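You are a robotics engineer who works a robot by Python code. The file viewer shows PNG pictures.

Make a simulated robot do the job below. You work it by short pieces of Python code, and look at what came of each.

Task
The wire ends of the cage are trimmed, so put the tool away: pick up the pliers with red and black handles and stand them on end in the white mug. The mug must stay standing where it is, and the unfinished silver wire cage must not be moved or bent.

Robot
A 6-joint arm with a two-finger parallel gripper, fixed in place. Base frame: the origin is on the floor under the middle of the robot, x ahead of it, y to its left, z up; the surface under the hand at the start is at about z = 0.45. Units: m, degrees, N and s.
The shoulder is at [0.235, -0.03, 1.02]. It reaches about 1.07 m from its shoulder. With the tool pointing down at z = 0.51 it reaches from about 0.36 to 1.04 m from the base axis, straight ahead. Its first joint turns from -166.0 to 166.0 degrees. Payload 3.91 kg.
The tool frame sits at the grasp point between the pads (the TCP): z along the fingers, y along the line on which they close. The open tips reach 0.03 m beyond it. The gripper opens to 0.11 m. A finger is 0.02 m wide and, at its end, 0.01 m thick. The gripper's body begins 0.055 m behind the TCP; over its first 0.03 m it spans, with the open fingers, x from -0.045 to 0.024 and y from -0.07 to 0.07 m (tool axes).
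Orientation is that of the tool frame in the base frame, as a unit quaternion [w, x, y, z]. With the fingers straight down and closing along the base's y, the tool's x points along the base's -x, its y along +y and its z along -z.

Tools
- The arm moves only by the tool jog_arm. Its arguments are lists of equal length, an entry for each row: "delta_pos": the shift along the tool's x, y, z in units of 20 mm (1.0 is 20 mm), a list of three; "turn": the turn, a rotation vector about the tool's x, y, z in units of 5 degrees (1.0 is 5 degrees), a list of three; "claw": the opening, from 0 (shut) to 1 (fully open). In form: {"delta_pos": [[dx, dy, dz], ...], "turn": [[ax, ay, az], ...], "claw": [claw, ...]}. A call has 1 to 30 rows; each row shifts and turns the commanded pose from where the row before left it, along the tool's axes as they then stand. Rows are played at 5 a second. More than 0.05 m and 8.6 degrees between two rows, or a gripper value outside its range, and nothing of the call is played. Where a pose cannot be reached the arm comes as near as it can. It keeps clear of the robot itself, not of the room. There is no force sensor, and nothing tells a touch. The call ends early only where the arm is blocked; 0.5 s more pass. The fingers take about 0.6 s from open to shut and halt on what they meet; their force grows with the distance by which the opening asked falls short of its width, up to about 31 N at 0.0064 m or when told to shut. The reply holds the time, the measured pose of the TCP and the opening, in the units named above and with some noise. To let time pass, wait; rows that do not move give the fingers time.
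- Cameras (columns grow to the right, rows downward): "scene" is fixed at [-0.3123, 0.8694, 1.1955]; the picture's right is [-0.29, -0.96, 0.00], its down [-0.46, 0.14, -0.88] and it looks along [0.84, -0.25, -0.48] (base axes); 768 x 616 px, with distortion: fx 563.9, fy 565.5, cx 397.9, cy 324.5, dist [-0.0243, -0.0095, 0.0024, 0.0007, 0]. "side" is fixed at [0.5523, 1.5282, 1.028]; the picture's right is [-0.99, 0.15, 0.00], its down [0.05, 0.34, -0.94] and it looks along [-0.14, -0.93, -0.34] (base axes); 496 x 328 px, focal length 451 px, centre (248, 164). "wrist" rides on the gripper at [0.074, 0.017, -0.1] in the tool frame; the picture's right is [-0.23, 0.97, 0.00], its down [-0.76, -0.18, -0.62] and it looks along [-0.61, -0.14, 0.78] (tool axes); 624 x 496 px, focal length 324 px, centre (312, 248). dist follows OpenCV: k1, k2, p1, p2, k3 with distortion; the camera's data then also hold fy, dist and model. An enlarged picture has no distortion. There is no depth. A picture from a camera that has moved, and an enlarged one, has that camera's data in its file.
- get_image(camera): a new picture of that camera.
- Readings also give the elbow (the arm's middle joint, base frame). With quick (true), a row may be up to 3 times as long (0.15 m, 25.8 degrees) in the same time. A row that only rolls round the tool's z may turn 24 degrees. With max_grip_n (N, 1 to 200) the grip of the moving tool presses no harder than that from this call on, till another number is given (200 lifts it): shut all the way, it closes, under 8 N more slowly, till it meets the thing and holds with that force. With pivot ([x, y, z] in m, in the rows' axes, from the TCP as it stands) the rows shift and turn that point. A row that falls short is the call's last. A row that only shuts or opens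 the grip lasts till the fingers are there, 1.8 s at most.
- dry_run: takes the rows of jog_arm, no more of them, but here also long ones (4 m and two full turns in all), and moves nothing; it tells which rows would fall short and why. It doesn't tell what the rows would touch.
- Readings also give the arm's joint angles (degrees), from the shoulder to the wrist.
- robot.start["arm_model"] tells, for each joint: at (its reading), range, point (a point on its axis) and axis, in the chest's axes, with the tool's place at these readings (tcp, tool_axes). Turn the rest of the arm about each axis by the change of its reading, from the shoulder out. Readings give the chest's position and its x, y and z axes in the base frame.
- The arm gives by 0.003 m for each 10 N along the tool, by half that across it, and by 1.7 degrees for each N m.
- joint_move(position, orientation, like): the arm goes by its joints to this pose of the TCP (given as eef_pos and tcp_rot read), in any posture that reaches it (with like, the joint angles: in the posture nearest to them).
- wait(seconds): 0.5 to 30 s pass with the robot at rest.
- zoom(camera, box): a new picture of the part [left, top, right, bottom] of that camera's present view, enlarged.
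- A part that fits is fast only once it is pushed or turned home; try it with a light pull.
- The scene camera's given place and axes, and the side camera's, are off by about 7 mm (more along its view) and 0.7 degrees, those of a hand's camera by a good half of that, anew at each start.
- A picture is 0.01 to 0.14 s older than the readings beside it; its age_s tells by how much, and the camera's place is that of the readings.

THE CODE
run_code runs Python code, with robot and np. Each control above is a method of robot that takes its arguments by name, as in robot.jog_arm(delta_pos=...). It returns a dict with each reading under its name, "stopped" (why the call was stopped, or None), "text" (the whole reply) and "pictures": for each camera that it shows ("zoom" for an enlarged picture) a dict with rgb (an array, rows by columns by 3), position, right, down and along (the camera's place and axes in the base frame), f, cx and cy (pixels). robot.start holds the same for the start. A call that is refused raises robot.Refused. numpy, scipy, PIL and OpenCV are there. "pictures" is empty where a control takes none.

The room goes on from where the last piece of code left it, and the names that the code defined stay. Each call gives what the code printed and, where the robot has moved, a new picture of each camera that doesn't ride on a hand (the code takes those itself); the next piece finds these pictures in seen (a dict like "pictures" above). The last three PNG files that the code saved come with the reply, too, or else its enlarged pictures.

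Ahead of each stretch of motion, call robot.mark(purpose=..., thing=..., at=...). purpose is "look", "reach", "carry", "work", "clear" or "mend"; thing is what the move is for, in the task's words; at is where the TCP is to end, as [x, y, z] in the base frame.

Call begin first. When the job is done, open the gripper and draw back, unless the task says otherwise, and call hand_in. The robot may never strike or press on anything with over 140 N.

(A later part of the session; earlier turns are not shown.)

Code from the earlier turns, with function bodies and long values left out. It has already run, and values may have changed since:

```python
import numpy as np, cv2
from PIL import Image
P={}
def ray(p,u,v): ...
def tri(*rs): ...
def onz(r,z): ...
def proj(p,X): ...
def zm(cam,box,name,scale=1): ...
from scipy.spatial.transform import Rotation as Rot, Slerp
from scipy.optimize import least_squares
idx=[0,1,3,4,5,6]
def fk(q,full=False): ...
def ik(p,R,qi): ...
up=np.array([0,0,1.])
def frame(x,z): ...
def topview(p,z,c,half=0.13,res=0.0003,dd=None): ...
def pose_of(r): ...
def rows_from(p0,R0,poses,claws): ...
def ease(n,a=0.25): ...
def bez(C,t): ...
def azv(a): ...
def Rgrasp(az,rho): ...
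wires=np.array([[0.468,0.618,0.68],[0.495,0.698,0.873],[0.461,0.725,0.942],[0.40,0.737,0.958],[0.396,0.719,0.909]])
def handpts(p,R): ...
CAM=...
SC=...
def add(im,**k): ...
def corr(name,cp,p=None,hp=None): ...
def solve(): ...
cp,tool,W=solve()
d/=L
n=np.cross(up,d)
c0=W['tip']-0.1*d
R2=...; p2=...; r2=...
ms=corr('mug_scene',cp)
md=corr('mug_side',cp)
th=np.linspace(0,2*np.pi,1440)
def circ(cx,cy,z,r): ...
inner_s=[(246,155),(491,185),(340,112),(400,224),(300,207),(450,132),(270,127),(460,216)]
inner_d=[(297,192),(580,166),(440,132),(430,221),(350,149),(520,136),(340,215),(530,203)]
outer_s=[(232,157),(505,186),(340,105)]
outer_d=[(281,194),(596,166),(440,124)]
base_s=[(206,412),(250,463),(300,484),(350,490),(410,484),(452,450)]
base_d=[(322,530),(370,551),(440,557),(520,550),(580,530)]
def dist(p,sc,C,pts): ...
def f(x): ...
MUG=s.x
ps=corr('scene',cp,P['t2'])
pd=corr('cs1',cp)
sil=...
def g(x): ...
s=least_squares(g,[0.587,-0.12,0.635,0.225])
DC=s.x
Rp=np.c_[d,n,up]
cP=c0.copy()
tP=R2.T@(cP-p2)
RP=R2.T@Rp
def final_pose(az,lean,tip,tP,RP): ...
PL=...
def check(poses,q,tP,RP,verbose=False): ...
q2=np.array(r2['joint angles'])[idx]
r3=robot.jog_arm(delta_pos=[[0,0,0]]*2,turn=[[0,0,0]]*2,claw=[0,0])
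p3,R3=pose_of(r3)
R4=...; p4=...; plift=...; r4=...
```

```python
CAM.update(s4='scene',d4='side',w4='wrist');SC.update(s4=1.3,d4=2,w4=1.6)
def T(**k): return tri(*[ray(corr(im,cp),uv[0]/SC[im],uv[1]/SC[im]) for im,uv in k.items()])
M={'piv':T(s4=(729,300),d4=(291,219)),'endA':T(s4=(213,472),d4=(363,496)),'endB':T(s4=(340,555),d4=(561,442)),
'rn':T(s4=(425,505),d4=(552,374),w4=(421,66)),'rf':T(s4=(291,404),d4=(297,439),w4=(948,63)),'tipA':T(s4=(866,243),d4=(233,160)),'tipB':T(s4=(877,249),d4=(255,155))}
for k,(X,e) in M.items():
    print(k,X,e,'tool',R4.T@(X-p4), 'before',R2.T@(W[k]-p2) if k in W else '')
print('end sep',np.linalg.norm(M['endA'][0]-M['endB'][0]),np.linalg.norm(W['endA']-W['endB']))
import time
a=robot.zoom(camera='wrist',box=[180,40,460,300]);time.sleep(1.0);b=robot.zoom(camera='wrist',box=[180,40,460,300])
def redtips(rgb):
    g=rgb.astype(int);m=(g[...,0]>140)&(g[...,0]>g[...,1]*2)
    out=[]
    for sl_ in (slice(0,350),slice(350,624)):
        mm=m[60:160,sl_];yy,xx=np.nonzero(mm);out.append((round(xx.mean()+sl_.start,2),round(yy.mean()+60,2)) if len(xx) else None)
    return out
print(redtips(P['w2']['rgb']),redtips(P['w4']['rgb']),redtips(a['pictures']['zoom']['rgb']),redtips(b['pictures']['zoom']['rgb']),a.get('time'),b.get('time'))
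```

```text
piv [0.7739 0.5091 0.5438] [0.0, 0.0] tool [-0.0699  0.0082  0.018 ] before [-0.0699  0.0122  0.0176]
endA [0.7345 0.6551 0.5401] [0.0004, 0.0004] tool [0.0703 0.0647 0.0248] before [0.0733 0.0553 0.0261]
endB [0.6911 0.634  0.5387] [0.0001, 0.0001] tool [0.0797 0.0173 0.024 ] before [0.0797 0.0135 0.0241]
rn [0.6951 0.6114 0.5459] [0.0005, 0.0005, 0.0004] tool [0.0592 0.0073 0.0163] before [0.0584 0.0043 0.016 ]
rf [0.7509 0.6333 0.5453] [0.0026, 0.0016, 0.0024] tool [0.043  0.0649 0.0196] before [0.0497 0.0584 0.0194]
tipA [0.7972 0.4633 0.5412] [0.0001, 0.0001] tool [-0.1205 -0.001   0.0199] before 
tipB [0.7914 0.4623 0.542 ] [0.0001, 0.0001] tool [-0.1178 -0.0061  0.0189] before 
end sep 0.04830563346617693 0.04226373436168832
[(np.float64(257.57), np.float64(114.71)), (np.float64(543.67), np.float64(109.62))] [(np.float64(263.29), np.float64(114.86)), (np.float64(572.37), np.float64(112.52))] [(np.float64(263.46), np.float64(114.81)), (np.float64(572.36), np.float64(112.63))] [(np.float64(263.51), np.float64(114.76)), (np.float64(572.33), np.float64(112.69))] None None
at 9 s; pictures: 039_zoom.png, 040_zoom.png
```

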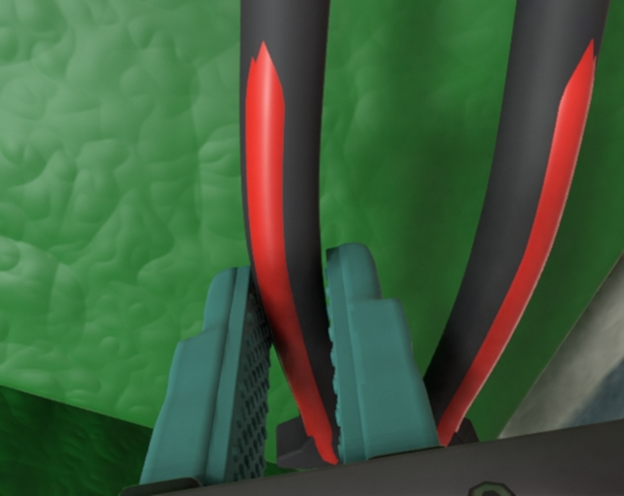

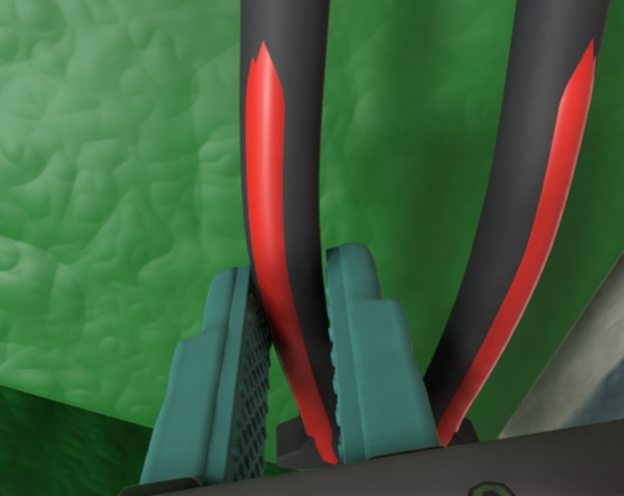

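```python
a_=np.radians(11.6)
dT=np.array([-np.cos(a_),-np.sin(a_),-0.004]);NT=np.array([0,0.012,-1.0]);dT/=np.linalg.norm(dT);NT-=dT*(NT@dT);NT/=np.linalg.norm(NT)
RP=np.c_[dT,np.cross(NT,dT),NT];tP=np.array([-0.0699,0.0082,0.0235])-0.0482*dT
print(RP,tP)
def Rpl(A,th_,ph_): return Rot.from_euler('ZYZ',[A,th_,ph_],degrees=True).as_matrix()
def pose_from_guard(A,th_,ph_,gxy,tipz):
    Rw=Rpl(A,th_,ph_);dd=Rw[:,0];tip=np.r_[gxy+0.075*dd[:2],tipz];R=Rw@RP.T
    return tip-0.1*dd-R@tP,R,tip
Rw0=R4@RP;azd=np.degrees(np.arctan2(Rw0[1,0],Rw0[0,0]));print(azd,Rw0[2])
q4=np.array(r4['joint angles'])[idx]
def carry(Af,thf,phf,ph0=38,N=32,pw=1.5):
    ph_,Rh,tip=pose_from_guard(Af,thf,phf,MUG[:2],0.5642+0.025)
    Res=Rot.from_matrix(Rw0@Rpl(azd-ph0,0,ph0).T).as_rotvec()
    C=[p4,p4+np.array([-0.025,-0.06,0.08]),ph_+np.array([-0.01,0.11,0.02]),ph_]
    out=[]
    for t in ease(N,0.2):
        phi=ph0+(phf-ph0)*t**3;A=(azd-ph0)+(Af-azd+ph0)*(1-(1-t)**1.25);tt=thf*(0.35*t+0.65*t**(pw+0.8))
        Rw=Rot.from_rotvec(Res*(1-t)).as_matrix()@Rpl(A,tt,phi)
        out.append((bez(C,t),Rw@RP.T))
    return out
for Af in (75,85,95):
    ps_=carry(Af,84,17);pf,Rf,tip=pose_from_guard(Af,84,17,MUG[:2],0.478)
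    print(Af,pf,tip);check(ps_+[(pf,Rf)],q4,tP,RP,verbose=(Af==85))
ps_=carry(85,84,17)
for p,R in ps_[::3]:
    g_=(R@RP).T@(-up);print(g_.round(2),round(np.degrees(np.arctan2(-g_[1],g_[0])),1))
rows5=rows_from(p4,R4,ps_,0.0)
```

```text
[[-0.9796 -0.2011  0.0016]
 [-0.2011  0.9795  0.0123]
 [-0.004   0.0118 -0.9999]] [-0.0227  0.0179  0.0237]
-64.4672715356482 [-0.0089  0.034   0.9994]
75 [0.7068 0.1939 0.5867] [0.6495 0.1966 0.478 ]
 qend [-39.  92.  59. -38. 108. -46.] min [-50.  64.  57. -38.  33. -49.] max [-36.  92.  80.  23. 108. 103.] maxstep 14.9 travel [ 18.  44.  50.  84.  83. 155.]
 xmax 0.879 dark 0.07 wires 0.176 hand z 0.515 ikerr 0.0
85 [0.7044 0.2004 0.5867] [0.6475 0.1931 0.478 ]
[0.7242 0.5585 0.5627] [-50.  80.  57.  -1.  40. 103.] [0.813 0.367 0.193 0.539 0.529 0.   ] [0.7978 0.4631 0.5388]
[0.7232 0.556  0.5658] [-50.  79.  58.  -0.  39.  99.] [0.811 0.362 0.197 0.542 0.532 0.   ] [0.8019 0.4648 0.5416]
[0.7217 0.5518 0.5709] [-50.  78.  60.   1.  38.  93.] [0.808 0.356 0.193 0.546 0.537 0.   ] [0.808  0.4679 0.5461]
[0.7198 0.5457 0.5774] [-50.  76.  63.   2.  36.  85.] [0.815 0.349 0.184 0.552 0.543 0.   ] [0.8149 0.4723 0.5519]
[0.7177 0.5379 0.5852] [-49.  74.  66.   4.  35.  76.] [0.822 0.342 0.177 0.559 0.549 0.   ] [0.8215 0.4779 0.5585]
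[0.7155 0.5286 0.5935] [-48.  72.  69.   7.  34.  64.] [0.827 0.336 0.175 0.565 0.557 0.   ] [0.8266 0.4843 0.5655]
[0.7134 0.5182 0.6019] [-47.  71.  72.  11.  33.  52.] [0.829 0.331 0.18  0.572 0.564 0.   ] [0.8295 0.4908 0.5723]
[0.7115 0.5071 0.6101] [-46.  69.  75.  14.  34.  40.] [0.83  0.318 0.192 0.579 0.571 0.   ] [0.8298 0.4968 0.5786]
[0.7097 0.4953 0.6182] [-45.  68.  76.  17.  35.  29.] [0.828 0.305 0.191 0.585 0.578 0.   ] [0.8277 0.5021 0.5845]
[0.708  0.4829 0.6261] [-44.  67.  78.  20.  37.  18.] [0.823 0.293 0.187 0.59  0.585 0.   ] [0.8232 0.5063 0.59  ]
[0.7066 0.4699 0.6337] [-43.  66.  79.  21.  40.   8.] [0.816 0.283 0.189 0.595 0.591 0.   ] [0.8164 0.509  0.5949]
[0.7052 0.4564 0.641 ] [-42.  65.  79.  22.  43.  -0.] [0.813 0.274 0.198 0.599 0.597 0.   ] [0.8076 0.51   0.5994]
[0.704  0.4424 0.6481] [-41.  65.  79.  21.  47.  -8.] [0.822 0.268 0.211 0.603 0.603 0.   ] [0.7971 0.5091 0.6033]
[0.703  0.4281 0.6548] [-40.  65.  79.  20.  51. -15.] [0.832 0.263 0.229 0.607 0.608 0.   ] [0.785  0.5059 0.6066]
[0.7021 0.4135 0.6612] [-39.  65.  78.  18.  56. -21.] [0.841 0.253 0.236 0.609 0.613 0.   ] [0.7717 0.5005 0.6093]
[0.7013 0.3986 0.6672] [-38.  65.  77.  16.  61. -26.] [0.85  0.232 0.246 0.611 0.617 0.   ] [0.7575 0.4926 0.6115]
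[0.7007 0.3835 0.6729] [-38.  65.  76.  13.  65. -30.] [0.857 0.213 0.26  0.613 0.622 0.   ] [0.7428 0.4822 0.613 ]
[0.7002 0.3682 0.6781] [-37.  66.  75.  10.  70. -35.] [0.862 0.195 0.273 0.614 0.626 0.   ] [0.728  0.4694 0.614 ]
[0.6999 0.3529 0.6828] [-37.  66.  74.   7.  75. -38.] [0.866 0.18  0.279 0.614 0.629 0.   ] [0.7133 0.4541 0.6143]
[0.6997 0.3376 0.687 ] [-37.  67.  73.   3.  79. -42.] [0.867 0.167 0.286 0.614 0.633 0.   ] [0.6992 0.4364 0.6141]
[0.6996 0.3223 0.6908] [-38.  68.  72.  -1.  83. -45.] [0.867 0.155 0.294 0.613 0.636 0.   ] [0.686  0.4166 0.6132]
[0.6997 0.3071 0.694 ] [-38.  68.  72.  -6.  86. -47.] [0.863 0.146 0.303 0.612 0.639 0.   ] [0.674  0.3948 0.6118]
[0.6998 0.2921 0.6967] [-39.  69.  72. -11.  89. -49.] [0.857 0.139 0.312 0.61  0.642 0.   ] [0.6635 0.3712 0.6099]
[0.7002 0.2773 0.6987] [-39.  70.  72. -16.  92. -51.] [0.849 0.134 0.314 0.608 0.645 0.   ] [0.6549 0.3461 0.6075]
[0.7006 0.2627 0.7002] [-40.  71.  73. -21.  94. -52.] [0.839 0.131 0.315 0.605 0.648 0.   ] [0.6483 0.3198 0.6047]
[0.7012 0.2486 0.701 ] [-40.  71.  74. -26.  96. -52.] [0.827 0.128 0.313 0.602 0.649 0.   ] [0.6439 0.2927 0.6016]
[0.7019 0.2351 0.7011] [-41.  72.  75. -31.  97. -52.] [0.815 0.118 0.3   0.598 0.643 0.   ] [0.6418 0.2659 0.5984]
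[0.7026 0.2232 0.7006] [-41.  73.  77. -36.  99. -50.] [0.807 0.105 0.289 0.595 0.637 0.   ] [0.6419 0.2413 0.5953]
[0.7033 0.2135 0.6998] [-42.  74.  77. -40. 101. -49.] [0.803 0.096 0.282 0.593 0.633 0.   ] [0.6435 0.2207 0.5927]
[0.7039 0.2062 0.6989] [-42.  75.  78. -42. 102. -48.] [0.801 0.089 0.278 0.591 0.629 0.   ] [0.6454 0.2054 0.5908]
[0.7043 0.2018 0.6981] [-42.  76.  78. -44. 103. -47.] [0.8   0.082 0.276 0.59  0.627 0.   ] [0.647  0.1961 0.5896]
[0.7044 0.2004 0.6979] [-42.  76.  78. -44. 104. -47.] [0.799 0.08  0.276 0.589 0.626 0.   ] [0.6475 0.1931 0.5892]
[0.7044 0.2004 0.5867] [-42.  90.  64. -44. 103. -46.] [0.799 0.065 0.282 0.478 0.515 0.   ] [0.6475 0.1931 0.478 ]
 qend [-42.  90.  64. -44. 103. -46.] min [-50.  65.  57. -44.  33. -52.] max [-37.  90.  79.  22. 104. 103.] maxstep 14.6 travel [ 17.  41.  50.  88.  78. 160.]
 xmax 0.867 dark 0.065 wires 0.175 hand z 0.515 ikerr 0.0
95 [0.701  0.2063 0.5867] [0.6462 0.1893 0.478 ]
 qend [-44.  88.  70. -51.  98. -45.] min [-50.  65.  57. -51.  34. -55.] max [-39.  88.  83.  20.  99. 103.] maxstep 14.4 travel [ 17.  38.  51.  92.  73. 166.]
 xmax 0.857 dark 0.061 wires 0.175 hand z 0.515 ikerr 0.0
[ 0.01 -0.04 -1.  ] 74.1
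[ 0.03 -0.05 -1.  ] 63.1
[ 0.07 -0.09 -0.99] 52.2
[ 0.14 -0.14 -0.98] 45.0
[ 0.22 -0.19 -0.96] 40.2
[ 0.34 -0.25 -0.91] 36.7
[ 0.47 -0.31 -0.82] 33.6
[ 0.62 -0.36 -0.69] 30.1
[ 0.78 -0.38 -0.51] 25.9
[ 0.9  -0.34 -0.28] 20.8
[ 0.95 -0.29 -0.12] 17.3
rows 32 max step 0.0161 max turn 8.29
at 9 s; pictures: none, as the robot has not moved
```

```python
ps_=carry(85,84,17,N=34)
rows5=rows_from(p4,R4,ps_[:17],0.0);rows6=rows_from(*ps_[16],ps_[17:],0.0)
ps_=carry(85,84,17,N=30)
# resample so that one call of 30 rows has an even turn rate
fine=carry(85,84,17,N=600);fine=[(p4,R4)]+fine
ang=np.r_[0,np.cumsum([np.degrees(Rot.from_matrix(a[1].T@b[1]).magnitude())+200*np.linalg.norm(a[0]-b[0]) for a,b in zip(fine[:-1],fine[1:])])]
ps_=[fine[min(len(fine)-1,int(np.searchsorted(ang,t*ang[-1]-1e-9)))] for t in ease(30,0.15)]
rows5=rows_from(p4,R4,ps_,0.0)
check(ps_,q4,tP,RP)
t=robot.dry_run(**rows5)['text'];print(t)
pf,Rf,tip=pose_from_guard(85,84,17,MUG[:2],0.478)
t2=robot.dry_run(**rows_from(p4,R4,ps_[1::2]+[(pf,Rf)],0.0))['text'];print(t2)
if 'every row is in reach' in t and 'every row is in reach' in t2 and max(np.linalg.norm(a) for a in rows5['turn'])*5<8.6:
    robot.mark(purpose='carry',thing='pliers with red and black handles',at=pf.round(4).tolist())
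    r5=robot.jog_arm(**rows5);print(r5['text'])
    p5,R5=pose_of(r5);print(p5-ps_[-1][0],np.degrees(Rot.from_matrix(ps_[-1][1].T@R5).as_rotvec()))
    zm('wrist',[180,40,460,300],'w5',1.6)
    zm('scene',[485,240,645,368],'s5',1.3)
    zm('side',[70,85,220,195],'d5',2)
```

```text
rows 17 max step 0.0151 max turn 7.81
rows 17 max step 0.0152 max turn 6.85
rows 30 max step 0.0171 max turn 8.4
 qend [-42.  76.  78. -44. 104. -47.] min [-50.  65.  57. -44.  33. -52.] max [-37.  80.  79.  22. 104. 102.] maxstep 12.0 travel [ 17.  27.  36.  88.  77. 159.]
 xmax 0.867 dark 0.08 wires 0.175 hand z 0.53 ikerr 0.0
every row is in reach
rows 16 max step 0.1112 max turn 16.47
every row is in reach
time: 15.9
eef_pos: [0.7005, 0.2003, 0.6978]
tcp_rot: [0.595, 0.615, -0.41, 0.314]
opening: 0.0166
joint angles: [-41.7, 75.7, 0.0, 78.6, -43.7, 103.5, -46.2]
elbow: [0.5533, 0.2509, 1.0885]
joints allow a turn about the tool's z of: [210.0, -120.0]
chest position: [0.2353, -0.0, 1.0198]
chest axes: [[1.0, 0.0, -0.0002], [0.0, 1.0, -0.0001], [0.0002, 0.0001, 1.0]]
[-0.0039 -0.0001 -0.0001] [-0.3482  0.0394  0.1995]
at 16 s; pictures: scene, side, w5.png, s5.png, d5.png
```

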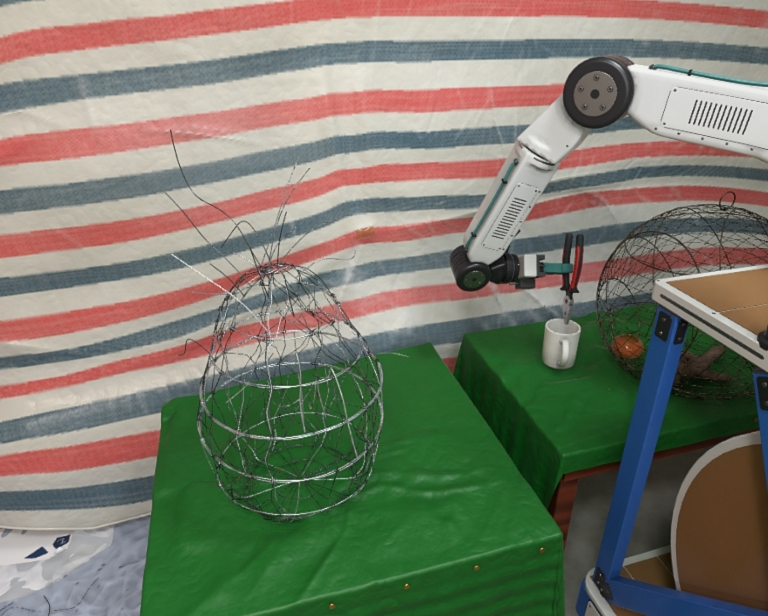

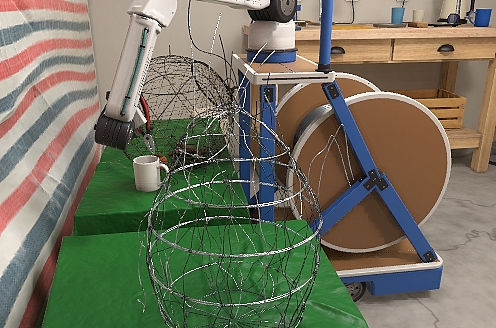

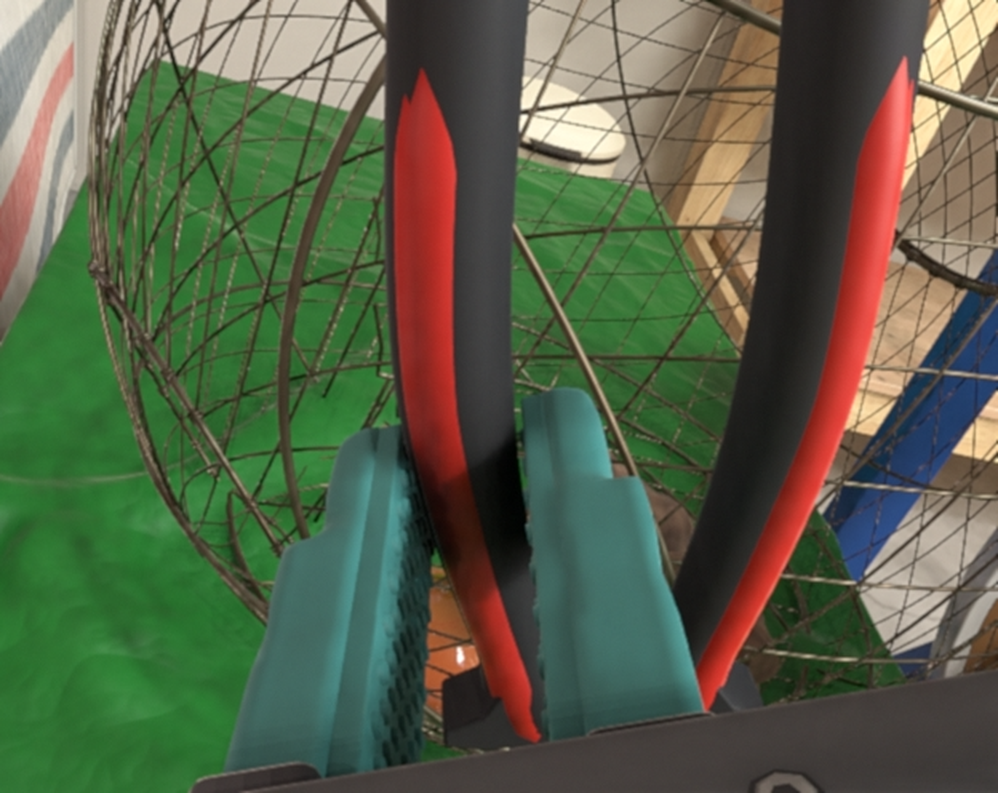

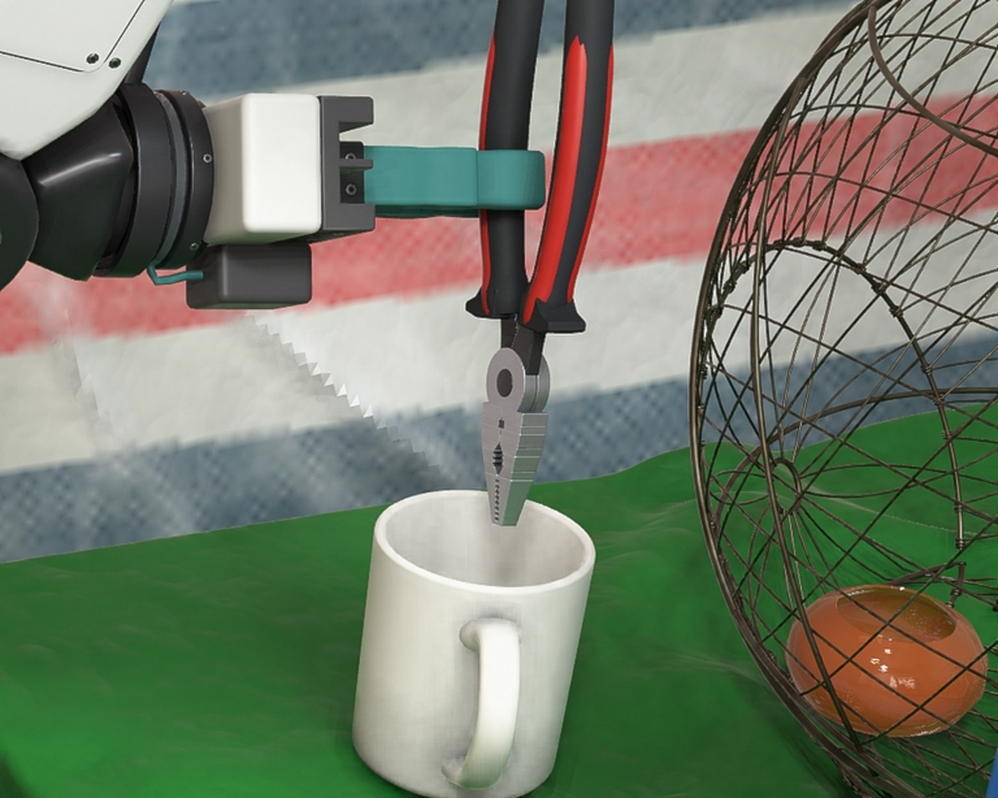

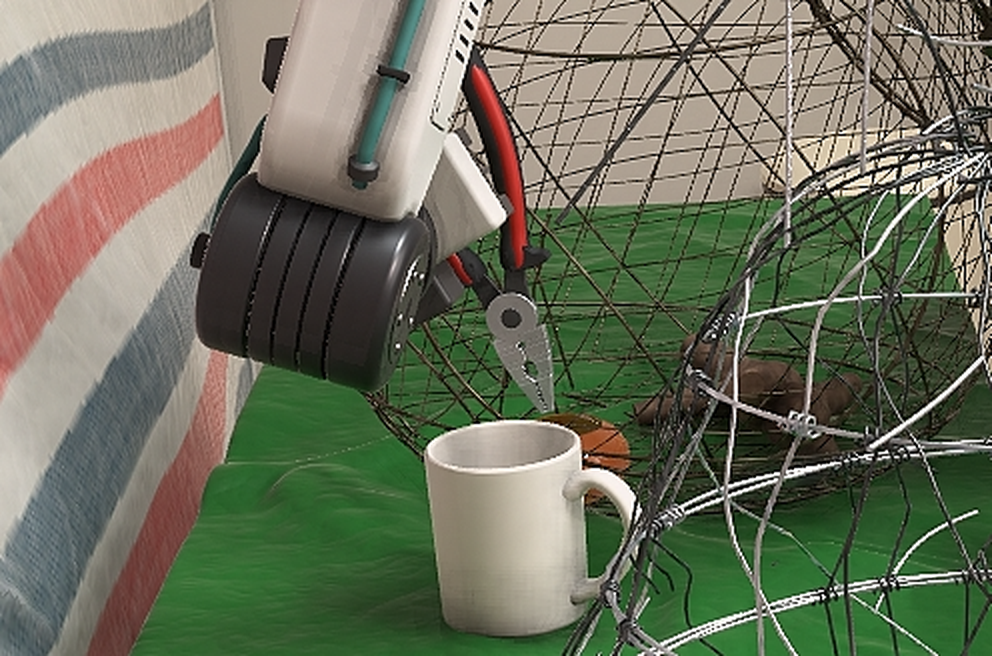

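```python
zm('scene',[540,275,600,335],'s5b',1.3)
zm('side',[125,120,185,165],'d5b',2)
for nm,c_ in (('s5b','scene'),('d5b','side')):
    CAM[nm]=c_;SC[nm]=1.3 if c_=='scene' else 2
    p=corr(nm,cp);im=np.array(Image.open(nm+'.png'))
    Rw=R5@RP;cw=p5+R5@tP
    for X in [(0.1,0.003,0.003),(0.1,-0.003,-0.003),(0.0482,0,0.0055),(0.029,0.028,0.006),(0.029,0.028,-0.006),(0.029,-0.028,0.006),(0.029,-0.028,-0.006)]:
        uv=proj(p,cw+Rw@np.array(X))*SC[nm];cv2.drawMarker(im,tuple(int(round(a)) for a in uv),(0,0,255),cv2.MARKER_CROSS,12,1)
    for X in circ(MUG[0],MUG[1],MUG[2],MUG[3])[::40]:
        uv=proj(p,X)*SC[nm];cv2.circle(im,tuple(int(round(a)) for a in uv),2,(255,0,255),-1)
    Image.fromarray(im).save(nm+'.png')
print('model piv',cw+Rw@np.array([0.0482,0,0.0055]),'tip',cw+Rw@np.array([0.1,0,0]))
```

```text
model piv [0.6588 0.192  0.6389] tip [0.6439 0.1929 0.589 ]
at 16 s; pictures: s5b.png, d5b.png
```

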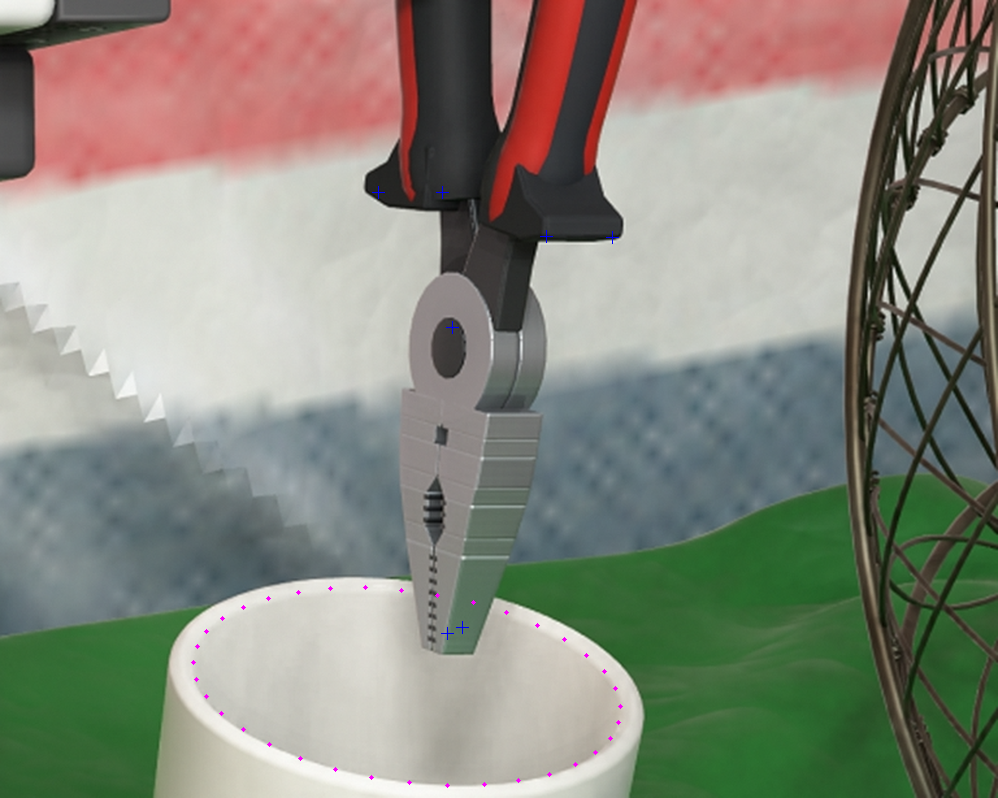

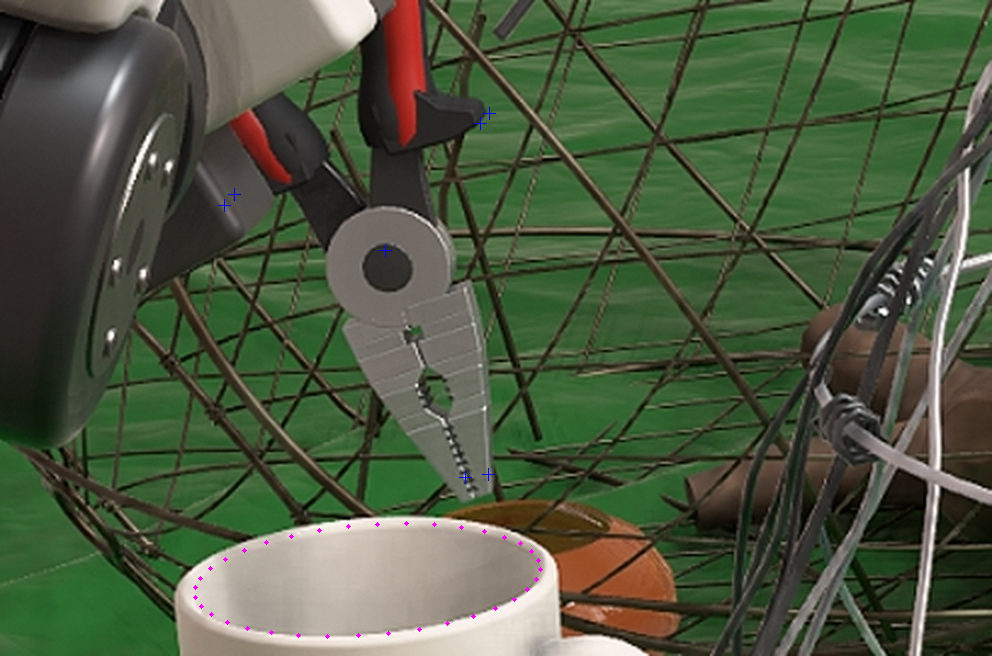

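```python
pv,e1=T(s5b=(449,347),d5b=(387,268));tp,e2=T(s5b=(432,651),d5b=(474,497));gd,e3=T(s5b=(546,236),d5b=(476,124))
print(pv,e1,tp,e2,gd,e3)
Rw=R5@RP
pvm=pv-0.0057*Rw[:,2];tpm=tp-0.003*Rw[:,2]
dm=(tpm-pvm)/np.linalg.norm(tpm-pvm);print(dm,Rw[:,0],np.linalg.norm(tpm-pvm),'guard in pliers frame',Rw.T@(gd-tpm))
tP5=R5.T@(tpm-0.1*Rw[:,0]-p5);print(tP5-tP)
A_,TH_,PH_=85,84,16
Rwf=Rpl(A_,TH_,PH_);Rf=Rwf@RP.T;dd=Rwf[:,0]
gxy=MUG[:2]+0.001*azv(-5)[:2]+0.001*azv(-95)[:2]
tipf=np.r_[gxy+0.075*dd[:2],0.4785];pf=tipf-0.1*dd-Rf@tP5
print('tip',tipf,tipf[:2]-MUG[:2],'tcp',pf,pf-p5)
# outline of the pliers (s, lateral, half thickness)
prof=[(0.1,0.004,0.003),(0.075,0.012,0.005),(0.06,0.014,0.006),(0.029,0.028,0.0075),(0.021,0.028,0.0075),(0.015,0.0225,0.003),(0.01,0.0235,0.003),(0.005,0.025,0.003),(0,0.0265,0.003),(-0.005,0.0276,0.003),(-0.01,0.029,0.003)]
OUT=np.array([(s_,a*w_,b*h_) for s_,w_,h_ in prof for a in (-1,1) for b in (-1,1)])
FING=np.array([(x,y,z) for x in (-0.01,0.01) for y in np.linspace(-0.019,0.019,12) for z in np.linspace(-0.05,0.03,17)])
def mugclear(p,R,tP_):
    Q=np.vstack([p+(tP_+OUT@RP.T)@R.T,p+FING@R.T]);r=np.linalg.norm(Q[:,:2]-MUG[:2],axis=1)
    dr=np.maximum(np.maximum(MUG[3]-r,r-MUG[4]),0);dz=np.maximum(Q[:,2]-MUG[2],0);D=np.hypot(dr,dz)
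    return D[:len(OUT)].min(),D[len(OUT):].min()
sl=Slerp([0,1],Rot.from_matrix([R5,Rf]))
poses=[]
for t in ease(14,0.35):
    k=min(1,t/0.45);k=k*k*(3-2*k)
    p=np.r_[p5[:2]+(pf-p5)[:2]*k,p5[2]+(pf-p5)[2]*t];poses.append((p,sl(k).as_matrix()));print(p,np.round(mugclear(*poses[-1],tP5),4))
```

```text
[0.6588 0.1921 0.6351] [0.0001, 0.0001] [0.6444 0.1964 0.5853] [0.0001, 0.0001] [0.6384 0.191  0.6648] [0.0, 0.0]
[-0.2721  0.1335 -0.953 ] [-0.2794  0.1229 -0.9523] 0.05196748929756773 guard in pliers frame [-0.0747  0.0283  0.0052]
[-0.0034 -0.0021 -0.0001]
tip [0.6497 0.1919 0.4785] [-0.019   0.0082] tcp [0.7044 0.1988 0.5921] [ 0.0039 -0.0015 -0.1057]
[0.7005 0.2003 0.6962] [0.0211 0.1115]
[0.7007 0.2002 0.6915] [0.0168 0.1068]
[0.7013 0.2    0.6843] [0.0105 0.0996]
[0.7023 0.1996 0.6752] [0.0076 0.0906]
[0.7035 0.1991 0.6652] [0.0093 0.0807]
[0.7042 0.1988 0.6551] [0.0104 0.0707]
[0.7044 0.1988 0.645 ] [0.0101 0.0607]
[0.7044 0.1988 0.6349] [0.0101 0.0507]
[0.7044 0.1988 0.6248] [0.0101 0.0407]
[0.7044 0.1988 0.6147] [0.0071 0.0309]
[0.7044 0.1988 0.6057] [0.0058 0.0222]
[0.7044 0.1988 0.5984] [0.0058 0.0156]
[0.7044 0.1988 0.5937] [0.0045 0.0115]
[0.7044 0.1988 0.5921] [0.0031 0.01  ]
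at 16 s; pictures: none, as the robot has not moved
```

```python
pstop=pf+np.array([0,0,0.007])
poses=[]
for t in ease(13,0.35):
    k=min(1,t/0.45);k=k*k*(3-2*k)
    poses.append((np.r_[p5[:2]+(pstop-p5)[:2]*k,p5[2]+(pstop-p5)[2]*t],sl(k).as_matrix()))
robot.mark(purpose='carry',thing='pliers with red and black handles, into the white mug',at=pf.round(4).tolist())
r6=robot.jog_arm(**rows_from(p5,R5,poses,0.0));print(r6['text'])
p6,R6=pose_of(r6);print(p6-pstop,np.degrees(Rot.from_matrix(Rf.T@R6).as_rotvec()))
print('tip',p6+R6@tP5+0.1*(R6@RP)[:,0],mugclear(p6,R6,tP5))
zm('wrist',[180,40,460,300],'w6',1.6)
zm('scene',[515,275,615,375],'s6',1.3)
zm('side',[100,120,200,200],'d6',2)
print(redtips(P['w5']['rgb']),redtips(P['w6']['rgb']))
```

```text
rows 13 max step 0.0102 max turn 0.27
time: 18.6
eef_pos: [0.7056, 0.1983, 0.5988]
tcp_rot: [0.591, 0.615, -0.414, 0.319]
opening: 0.0166
joint angles: [-41.4, 88.4, 0.0, 66.2, -44.3, 102.8, -45.3]
elbow: [0.5583, 0.2549, 0.9916]
joints allow a turn about the tool's z of: [210.0, -120.0]
chest position: [0.2353, 0.0001, 1.0198]
chest axes: [[1.0, 0.0, -0.0002], [0.0, 1.0, -0.0001], [0.0002, 0.0001, 1.0]]
[ 0.0012 -0.0005 -0.0003] [ 0.0263 -0.0538 -0.0334]
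tip [0.6509 0.1916 0.4852] (np.float64(0.004518851473966572), np.float64(0.016544787550763485))
[(np.float64(264.91), np.float64(113.68)), (np.float64(550.13), np.float64(112.98))] [(np.float64(271.99), np.float64(111.86)), (np.float64(551.85), np.float64(110.53))]
at 19 s; pictures: scene, side, w6.png, s6.png, d6.png
```

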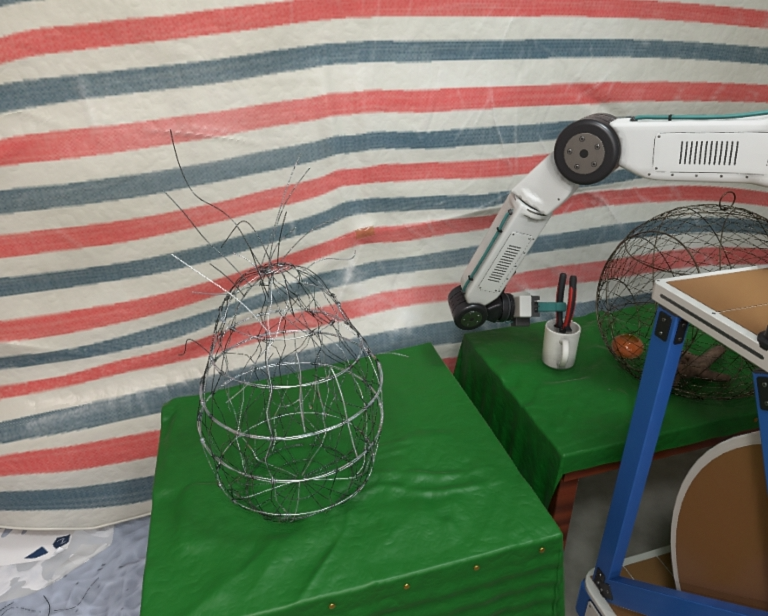

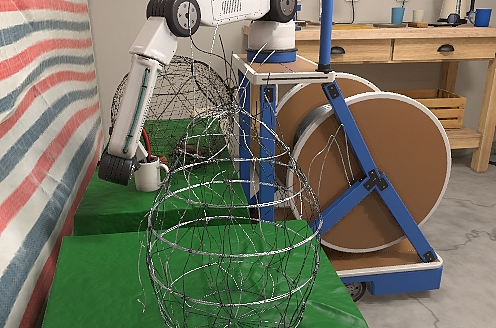

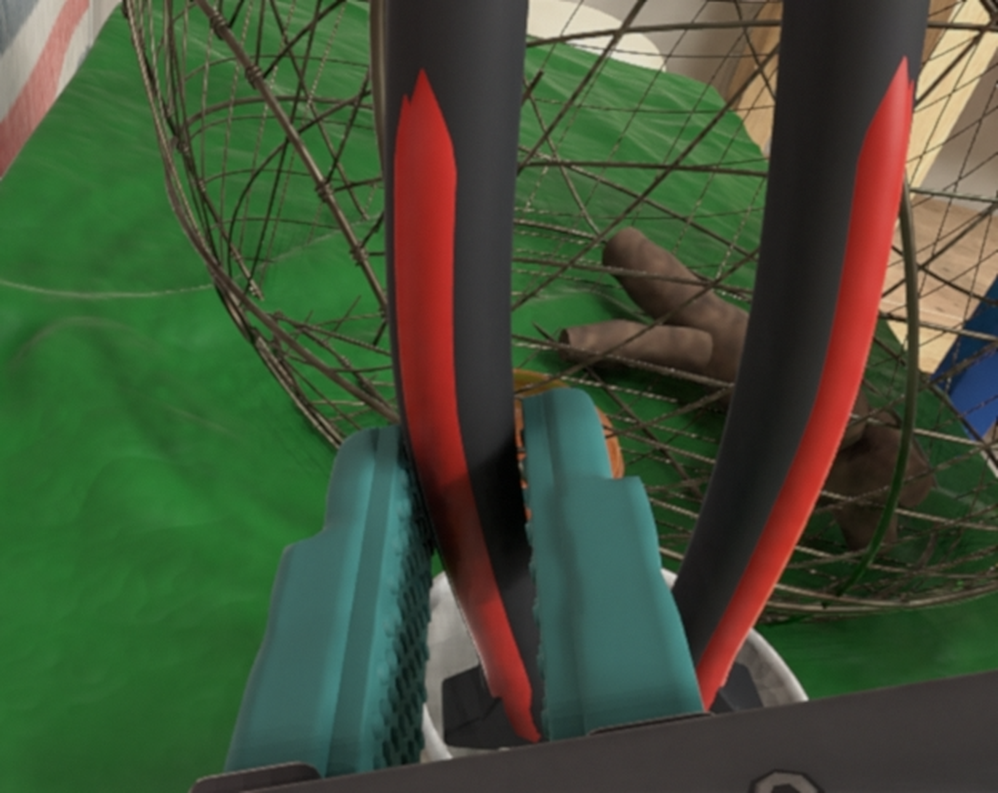

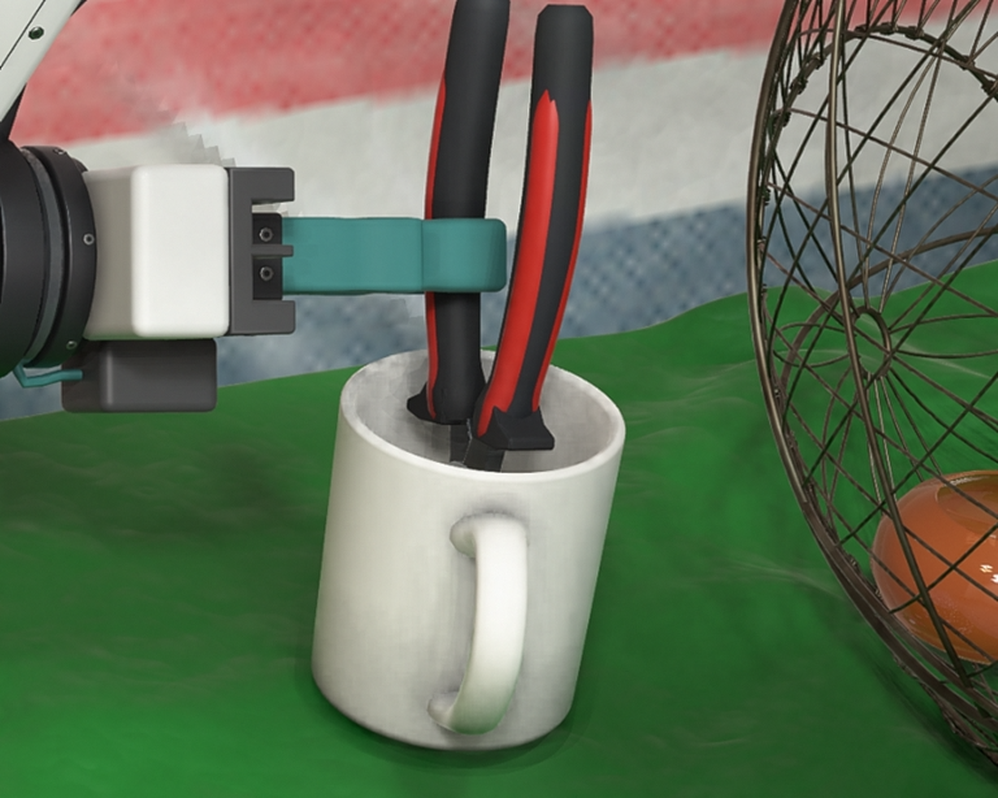

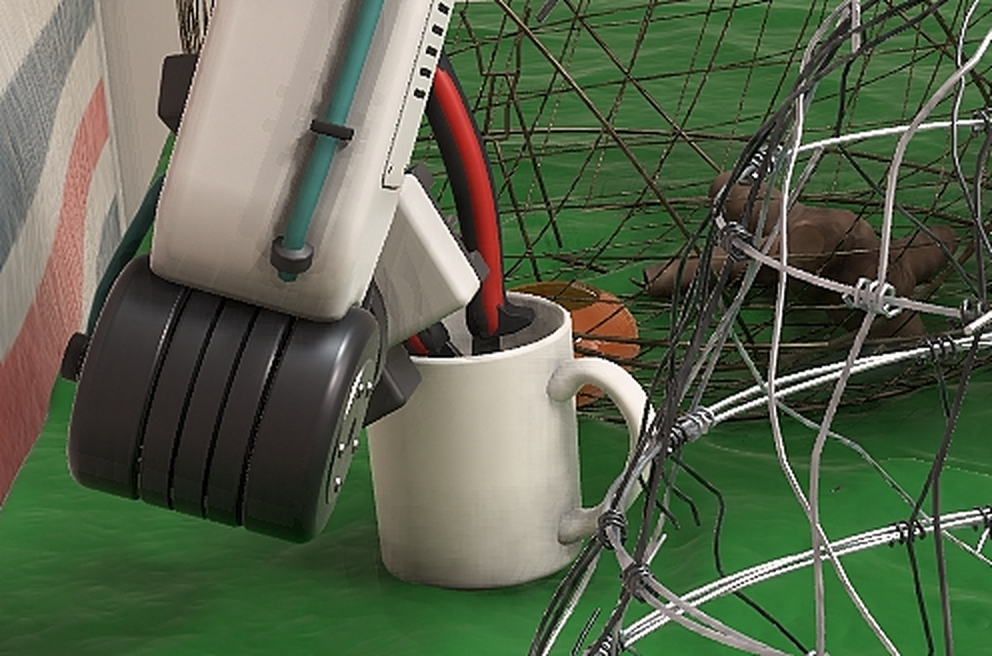

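```python
p7c=p6+np.array([-0.0015,0.0003,-0.0085])
poses=[(p6+(p7c-p6)*t,R6) for t in ease(4,0.4)]
r7=robot.jog_arm(**rows_from(p6,R6,poses,0.0));print(r7['text'])
p7,R7=pose_of(r7);print(p7-p7c,np.degrees(Rot.from_matrix(R6.T@R7).as_rotvec()))
print('tip',p7+R7@tP5+0.1*(R7@RP)[:,0],mugclear(p7,R7,tP5))
zm('wrist',[180,40,460,300],'w7',1.6)
zm('scene',[515,275,615,375],'s7',1.3)
print(redtips(P['w6']['rgb']),redtips(P['w7']['rgb']))
def shift(a,b,box):
    l,t,r,bt=box;A=cv2.cvtColor(np.ascontiguousarray(a),cv2.COLOR_RGB2GRAY).astype(np.float32);B=cv2.cvtColor(np.ascontiguousarray(b),cv2.COLOR_RGB2GRAY).astype(np.float32)
    m=cv2.matchTemplate(B,A[t:bt,l:r],cv2.TM_CCOEFF_NORMED);_,v,_,loc=cv2.minMaxLoc(m);return loc[0]-l,loc[1]-t,round(v,3)
print('mug',shift(P['s6']['rgb'],P['s7']['rgb'],(230,380,480,590)),'finger',shift(P['s6']['rgb'],P['s7']['rgb'],(90,120,240,260)),'stripe',shift(P['s6']['rgb'],P['s7']['rgb'],(405,55,450,110)), 'px/mm',P['s6']['f']/1330)
```

```text
rows 4 max step 0.0029 max turn 0.0
time: 19.7
eef_pos: [0.7036, 0.1994, 0.5916]
tcp_rot: [0.591, 0.615, -0.413, 0.319]
opening: 0.0166
joint angles: [-41.6, 89.5, 0.0, 65.0, -44.1, 102.9, -45.3]
elbow: [0.556, 0.2566, 0.9834]
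joints allow a turn about the tool's z of: [210.0, -120.0]
chest position: [0.2352, -0.0, 1.0198]
chest axes: [[1.0, 0.0, -0.0001], [0.0, 1.0, -0.0001], [0.0001, 0.0001, 1.0]]
[-0.0005  0.0008  0.0013] [ 0.0365  0.0677 -0.0705]
tip [0.6487 0.1925 0.4781] (np.float64(0.003489087319046874), np.float64(0.009179547437427403))
[(np.float64(271.99), np.float64(111.86)), (np.float64(551.85), np.float64(110.53))] [(np.float64(265.04), np.float64(113.53)), (np.float64(550.04), np.float64(111.54))]
mug (0, 0, 1.0) finger (-3, 25, 0.991) stripe (-3, 24, 0.97) px/mm 2.6030075187969923
at 20 s; pictures: scene, side, w7.png, s7.png
```

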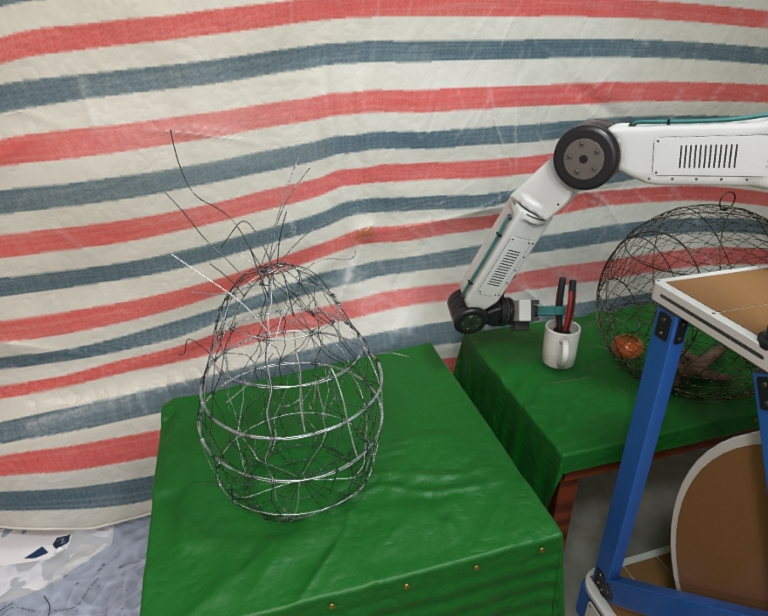

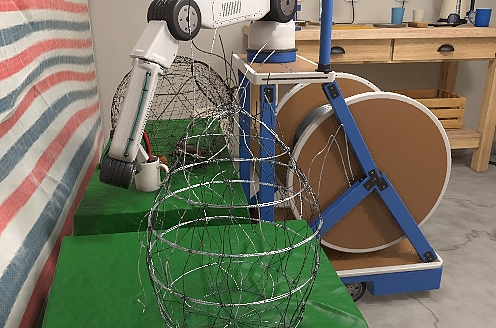

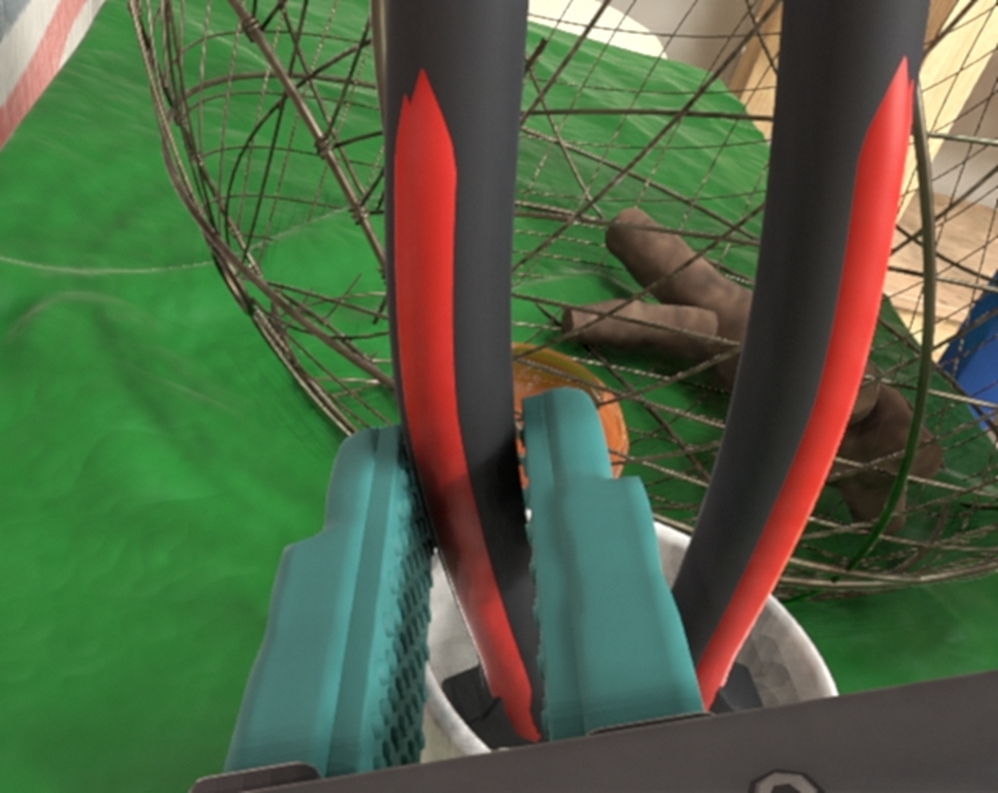

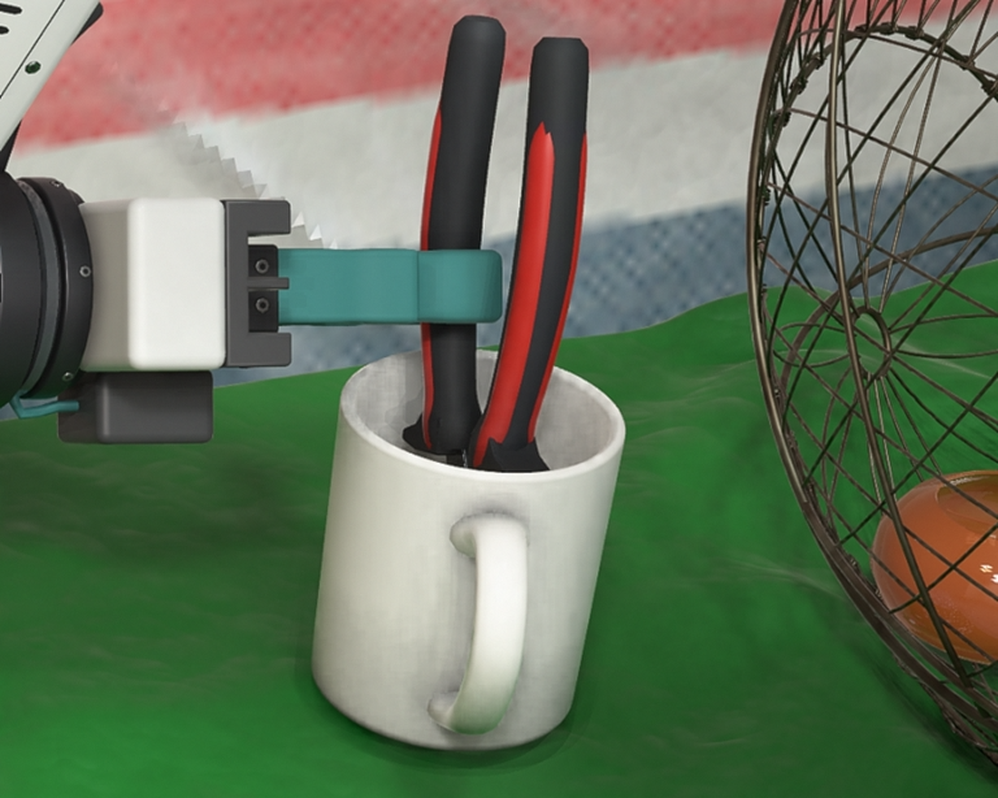

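```python
pclear=p7-0.10*R7[:,2]+np.array([0,0.0,0.10])
robot.mark(purpose='clear',thing='pliers with red and black handles',at=pclear.round(4).tolist())
cl=[0.15,0.19,0.235,0.28,0.28,0.28]
r8=robot.jog_arm(delta_pos=[[0,0,0]]*len(cl),turn=[[0,0,0]]*len(cl),claw=cl);print(r8['text'])
p8,R8=pose_of(r8)
zm('wrist',[130,0,510,320],'w8',1.6)
zm('scene',[515,275,615,375],'s8',1.3)
zm('side',[100,110,200,200],'d8',2)
print('mug',shift(P['s6']['rgb'],P['s8']['rgb'],(230,380,480,590)))
```

```text
time: 21.7
eef_pos: [0.7031, 0.199, 0.5911]
tcp_rot: [0.589, 0.615, -0.414, 0.322]
opening: 0.0306
joint angles: [-41.6, 89.6, 0.0, 65.1, -44.1, 102.8, -44.8]
elbow: [0.556, 0.2566, 0.9834]
joints allow a turn about the tool's z of: [210.0, -120.0]
chest position: [0.2352, -0.0, 1.0198]
chest axes: [[1.0, 0.0, -0.0001], [0.0, 1.0, -0.0001], [0.0001, 0.0001, 1.0]]
mug (0, -1, 0.982)
at 22 s; pictures: scene, side, w8.png, s8.png, d8.png
```

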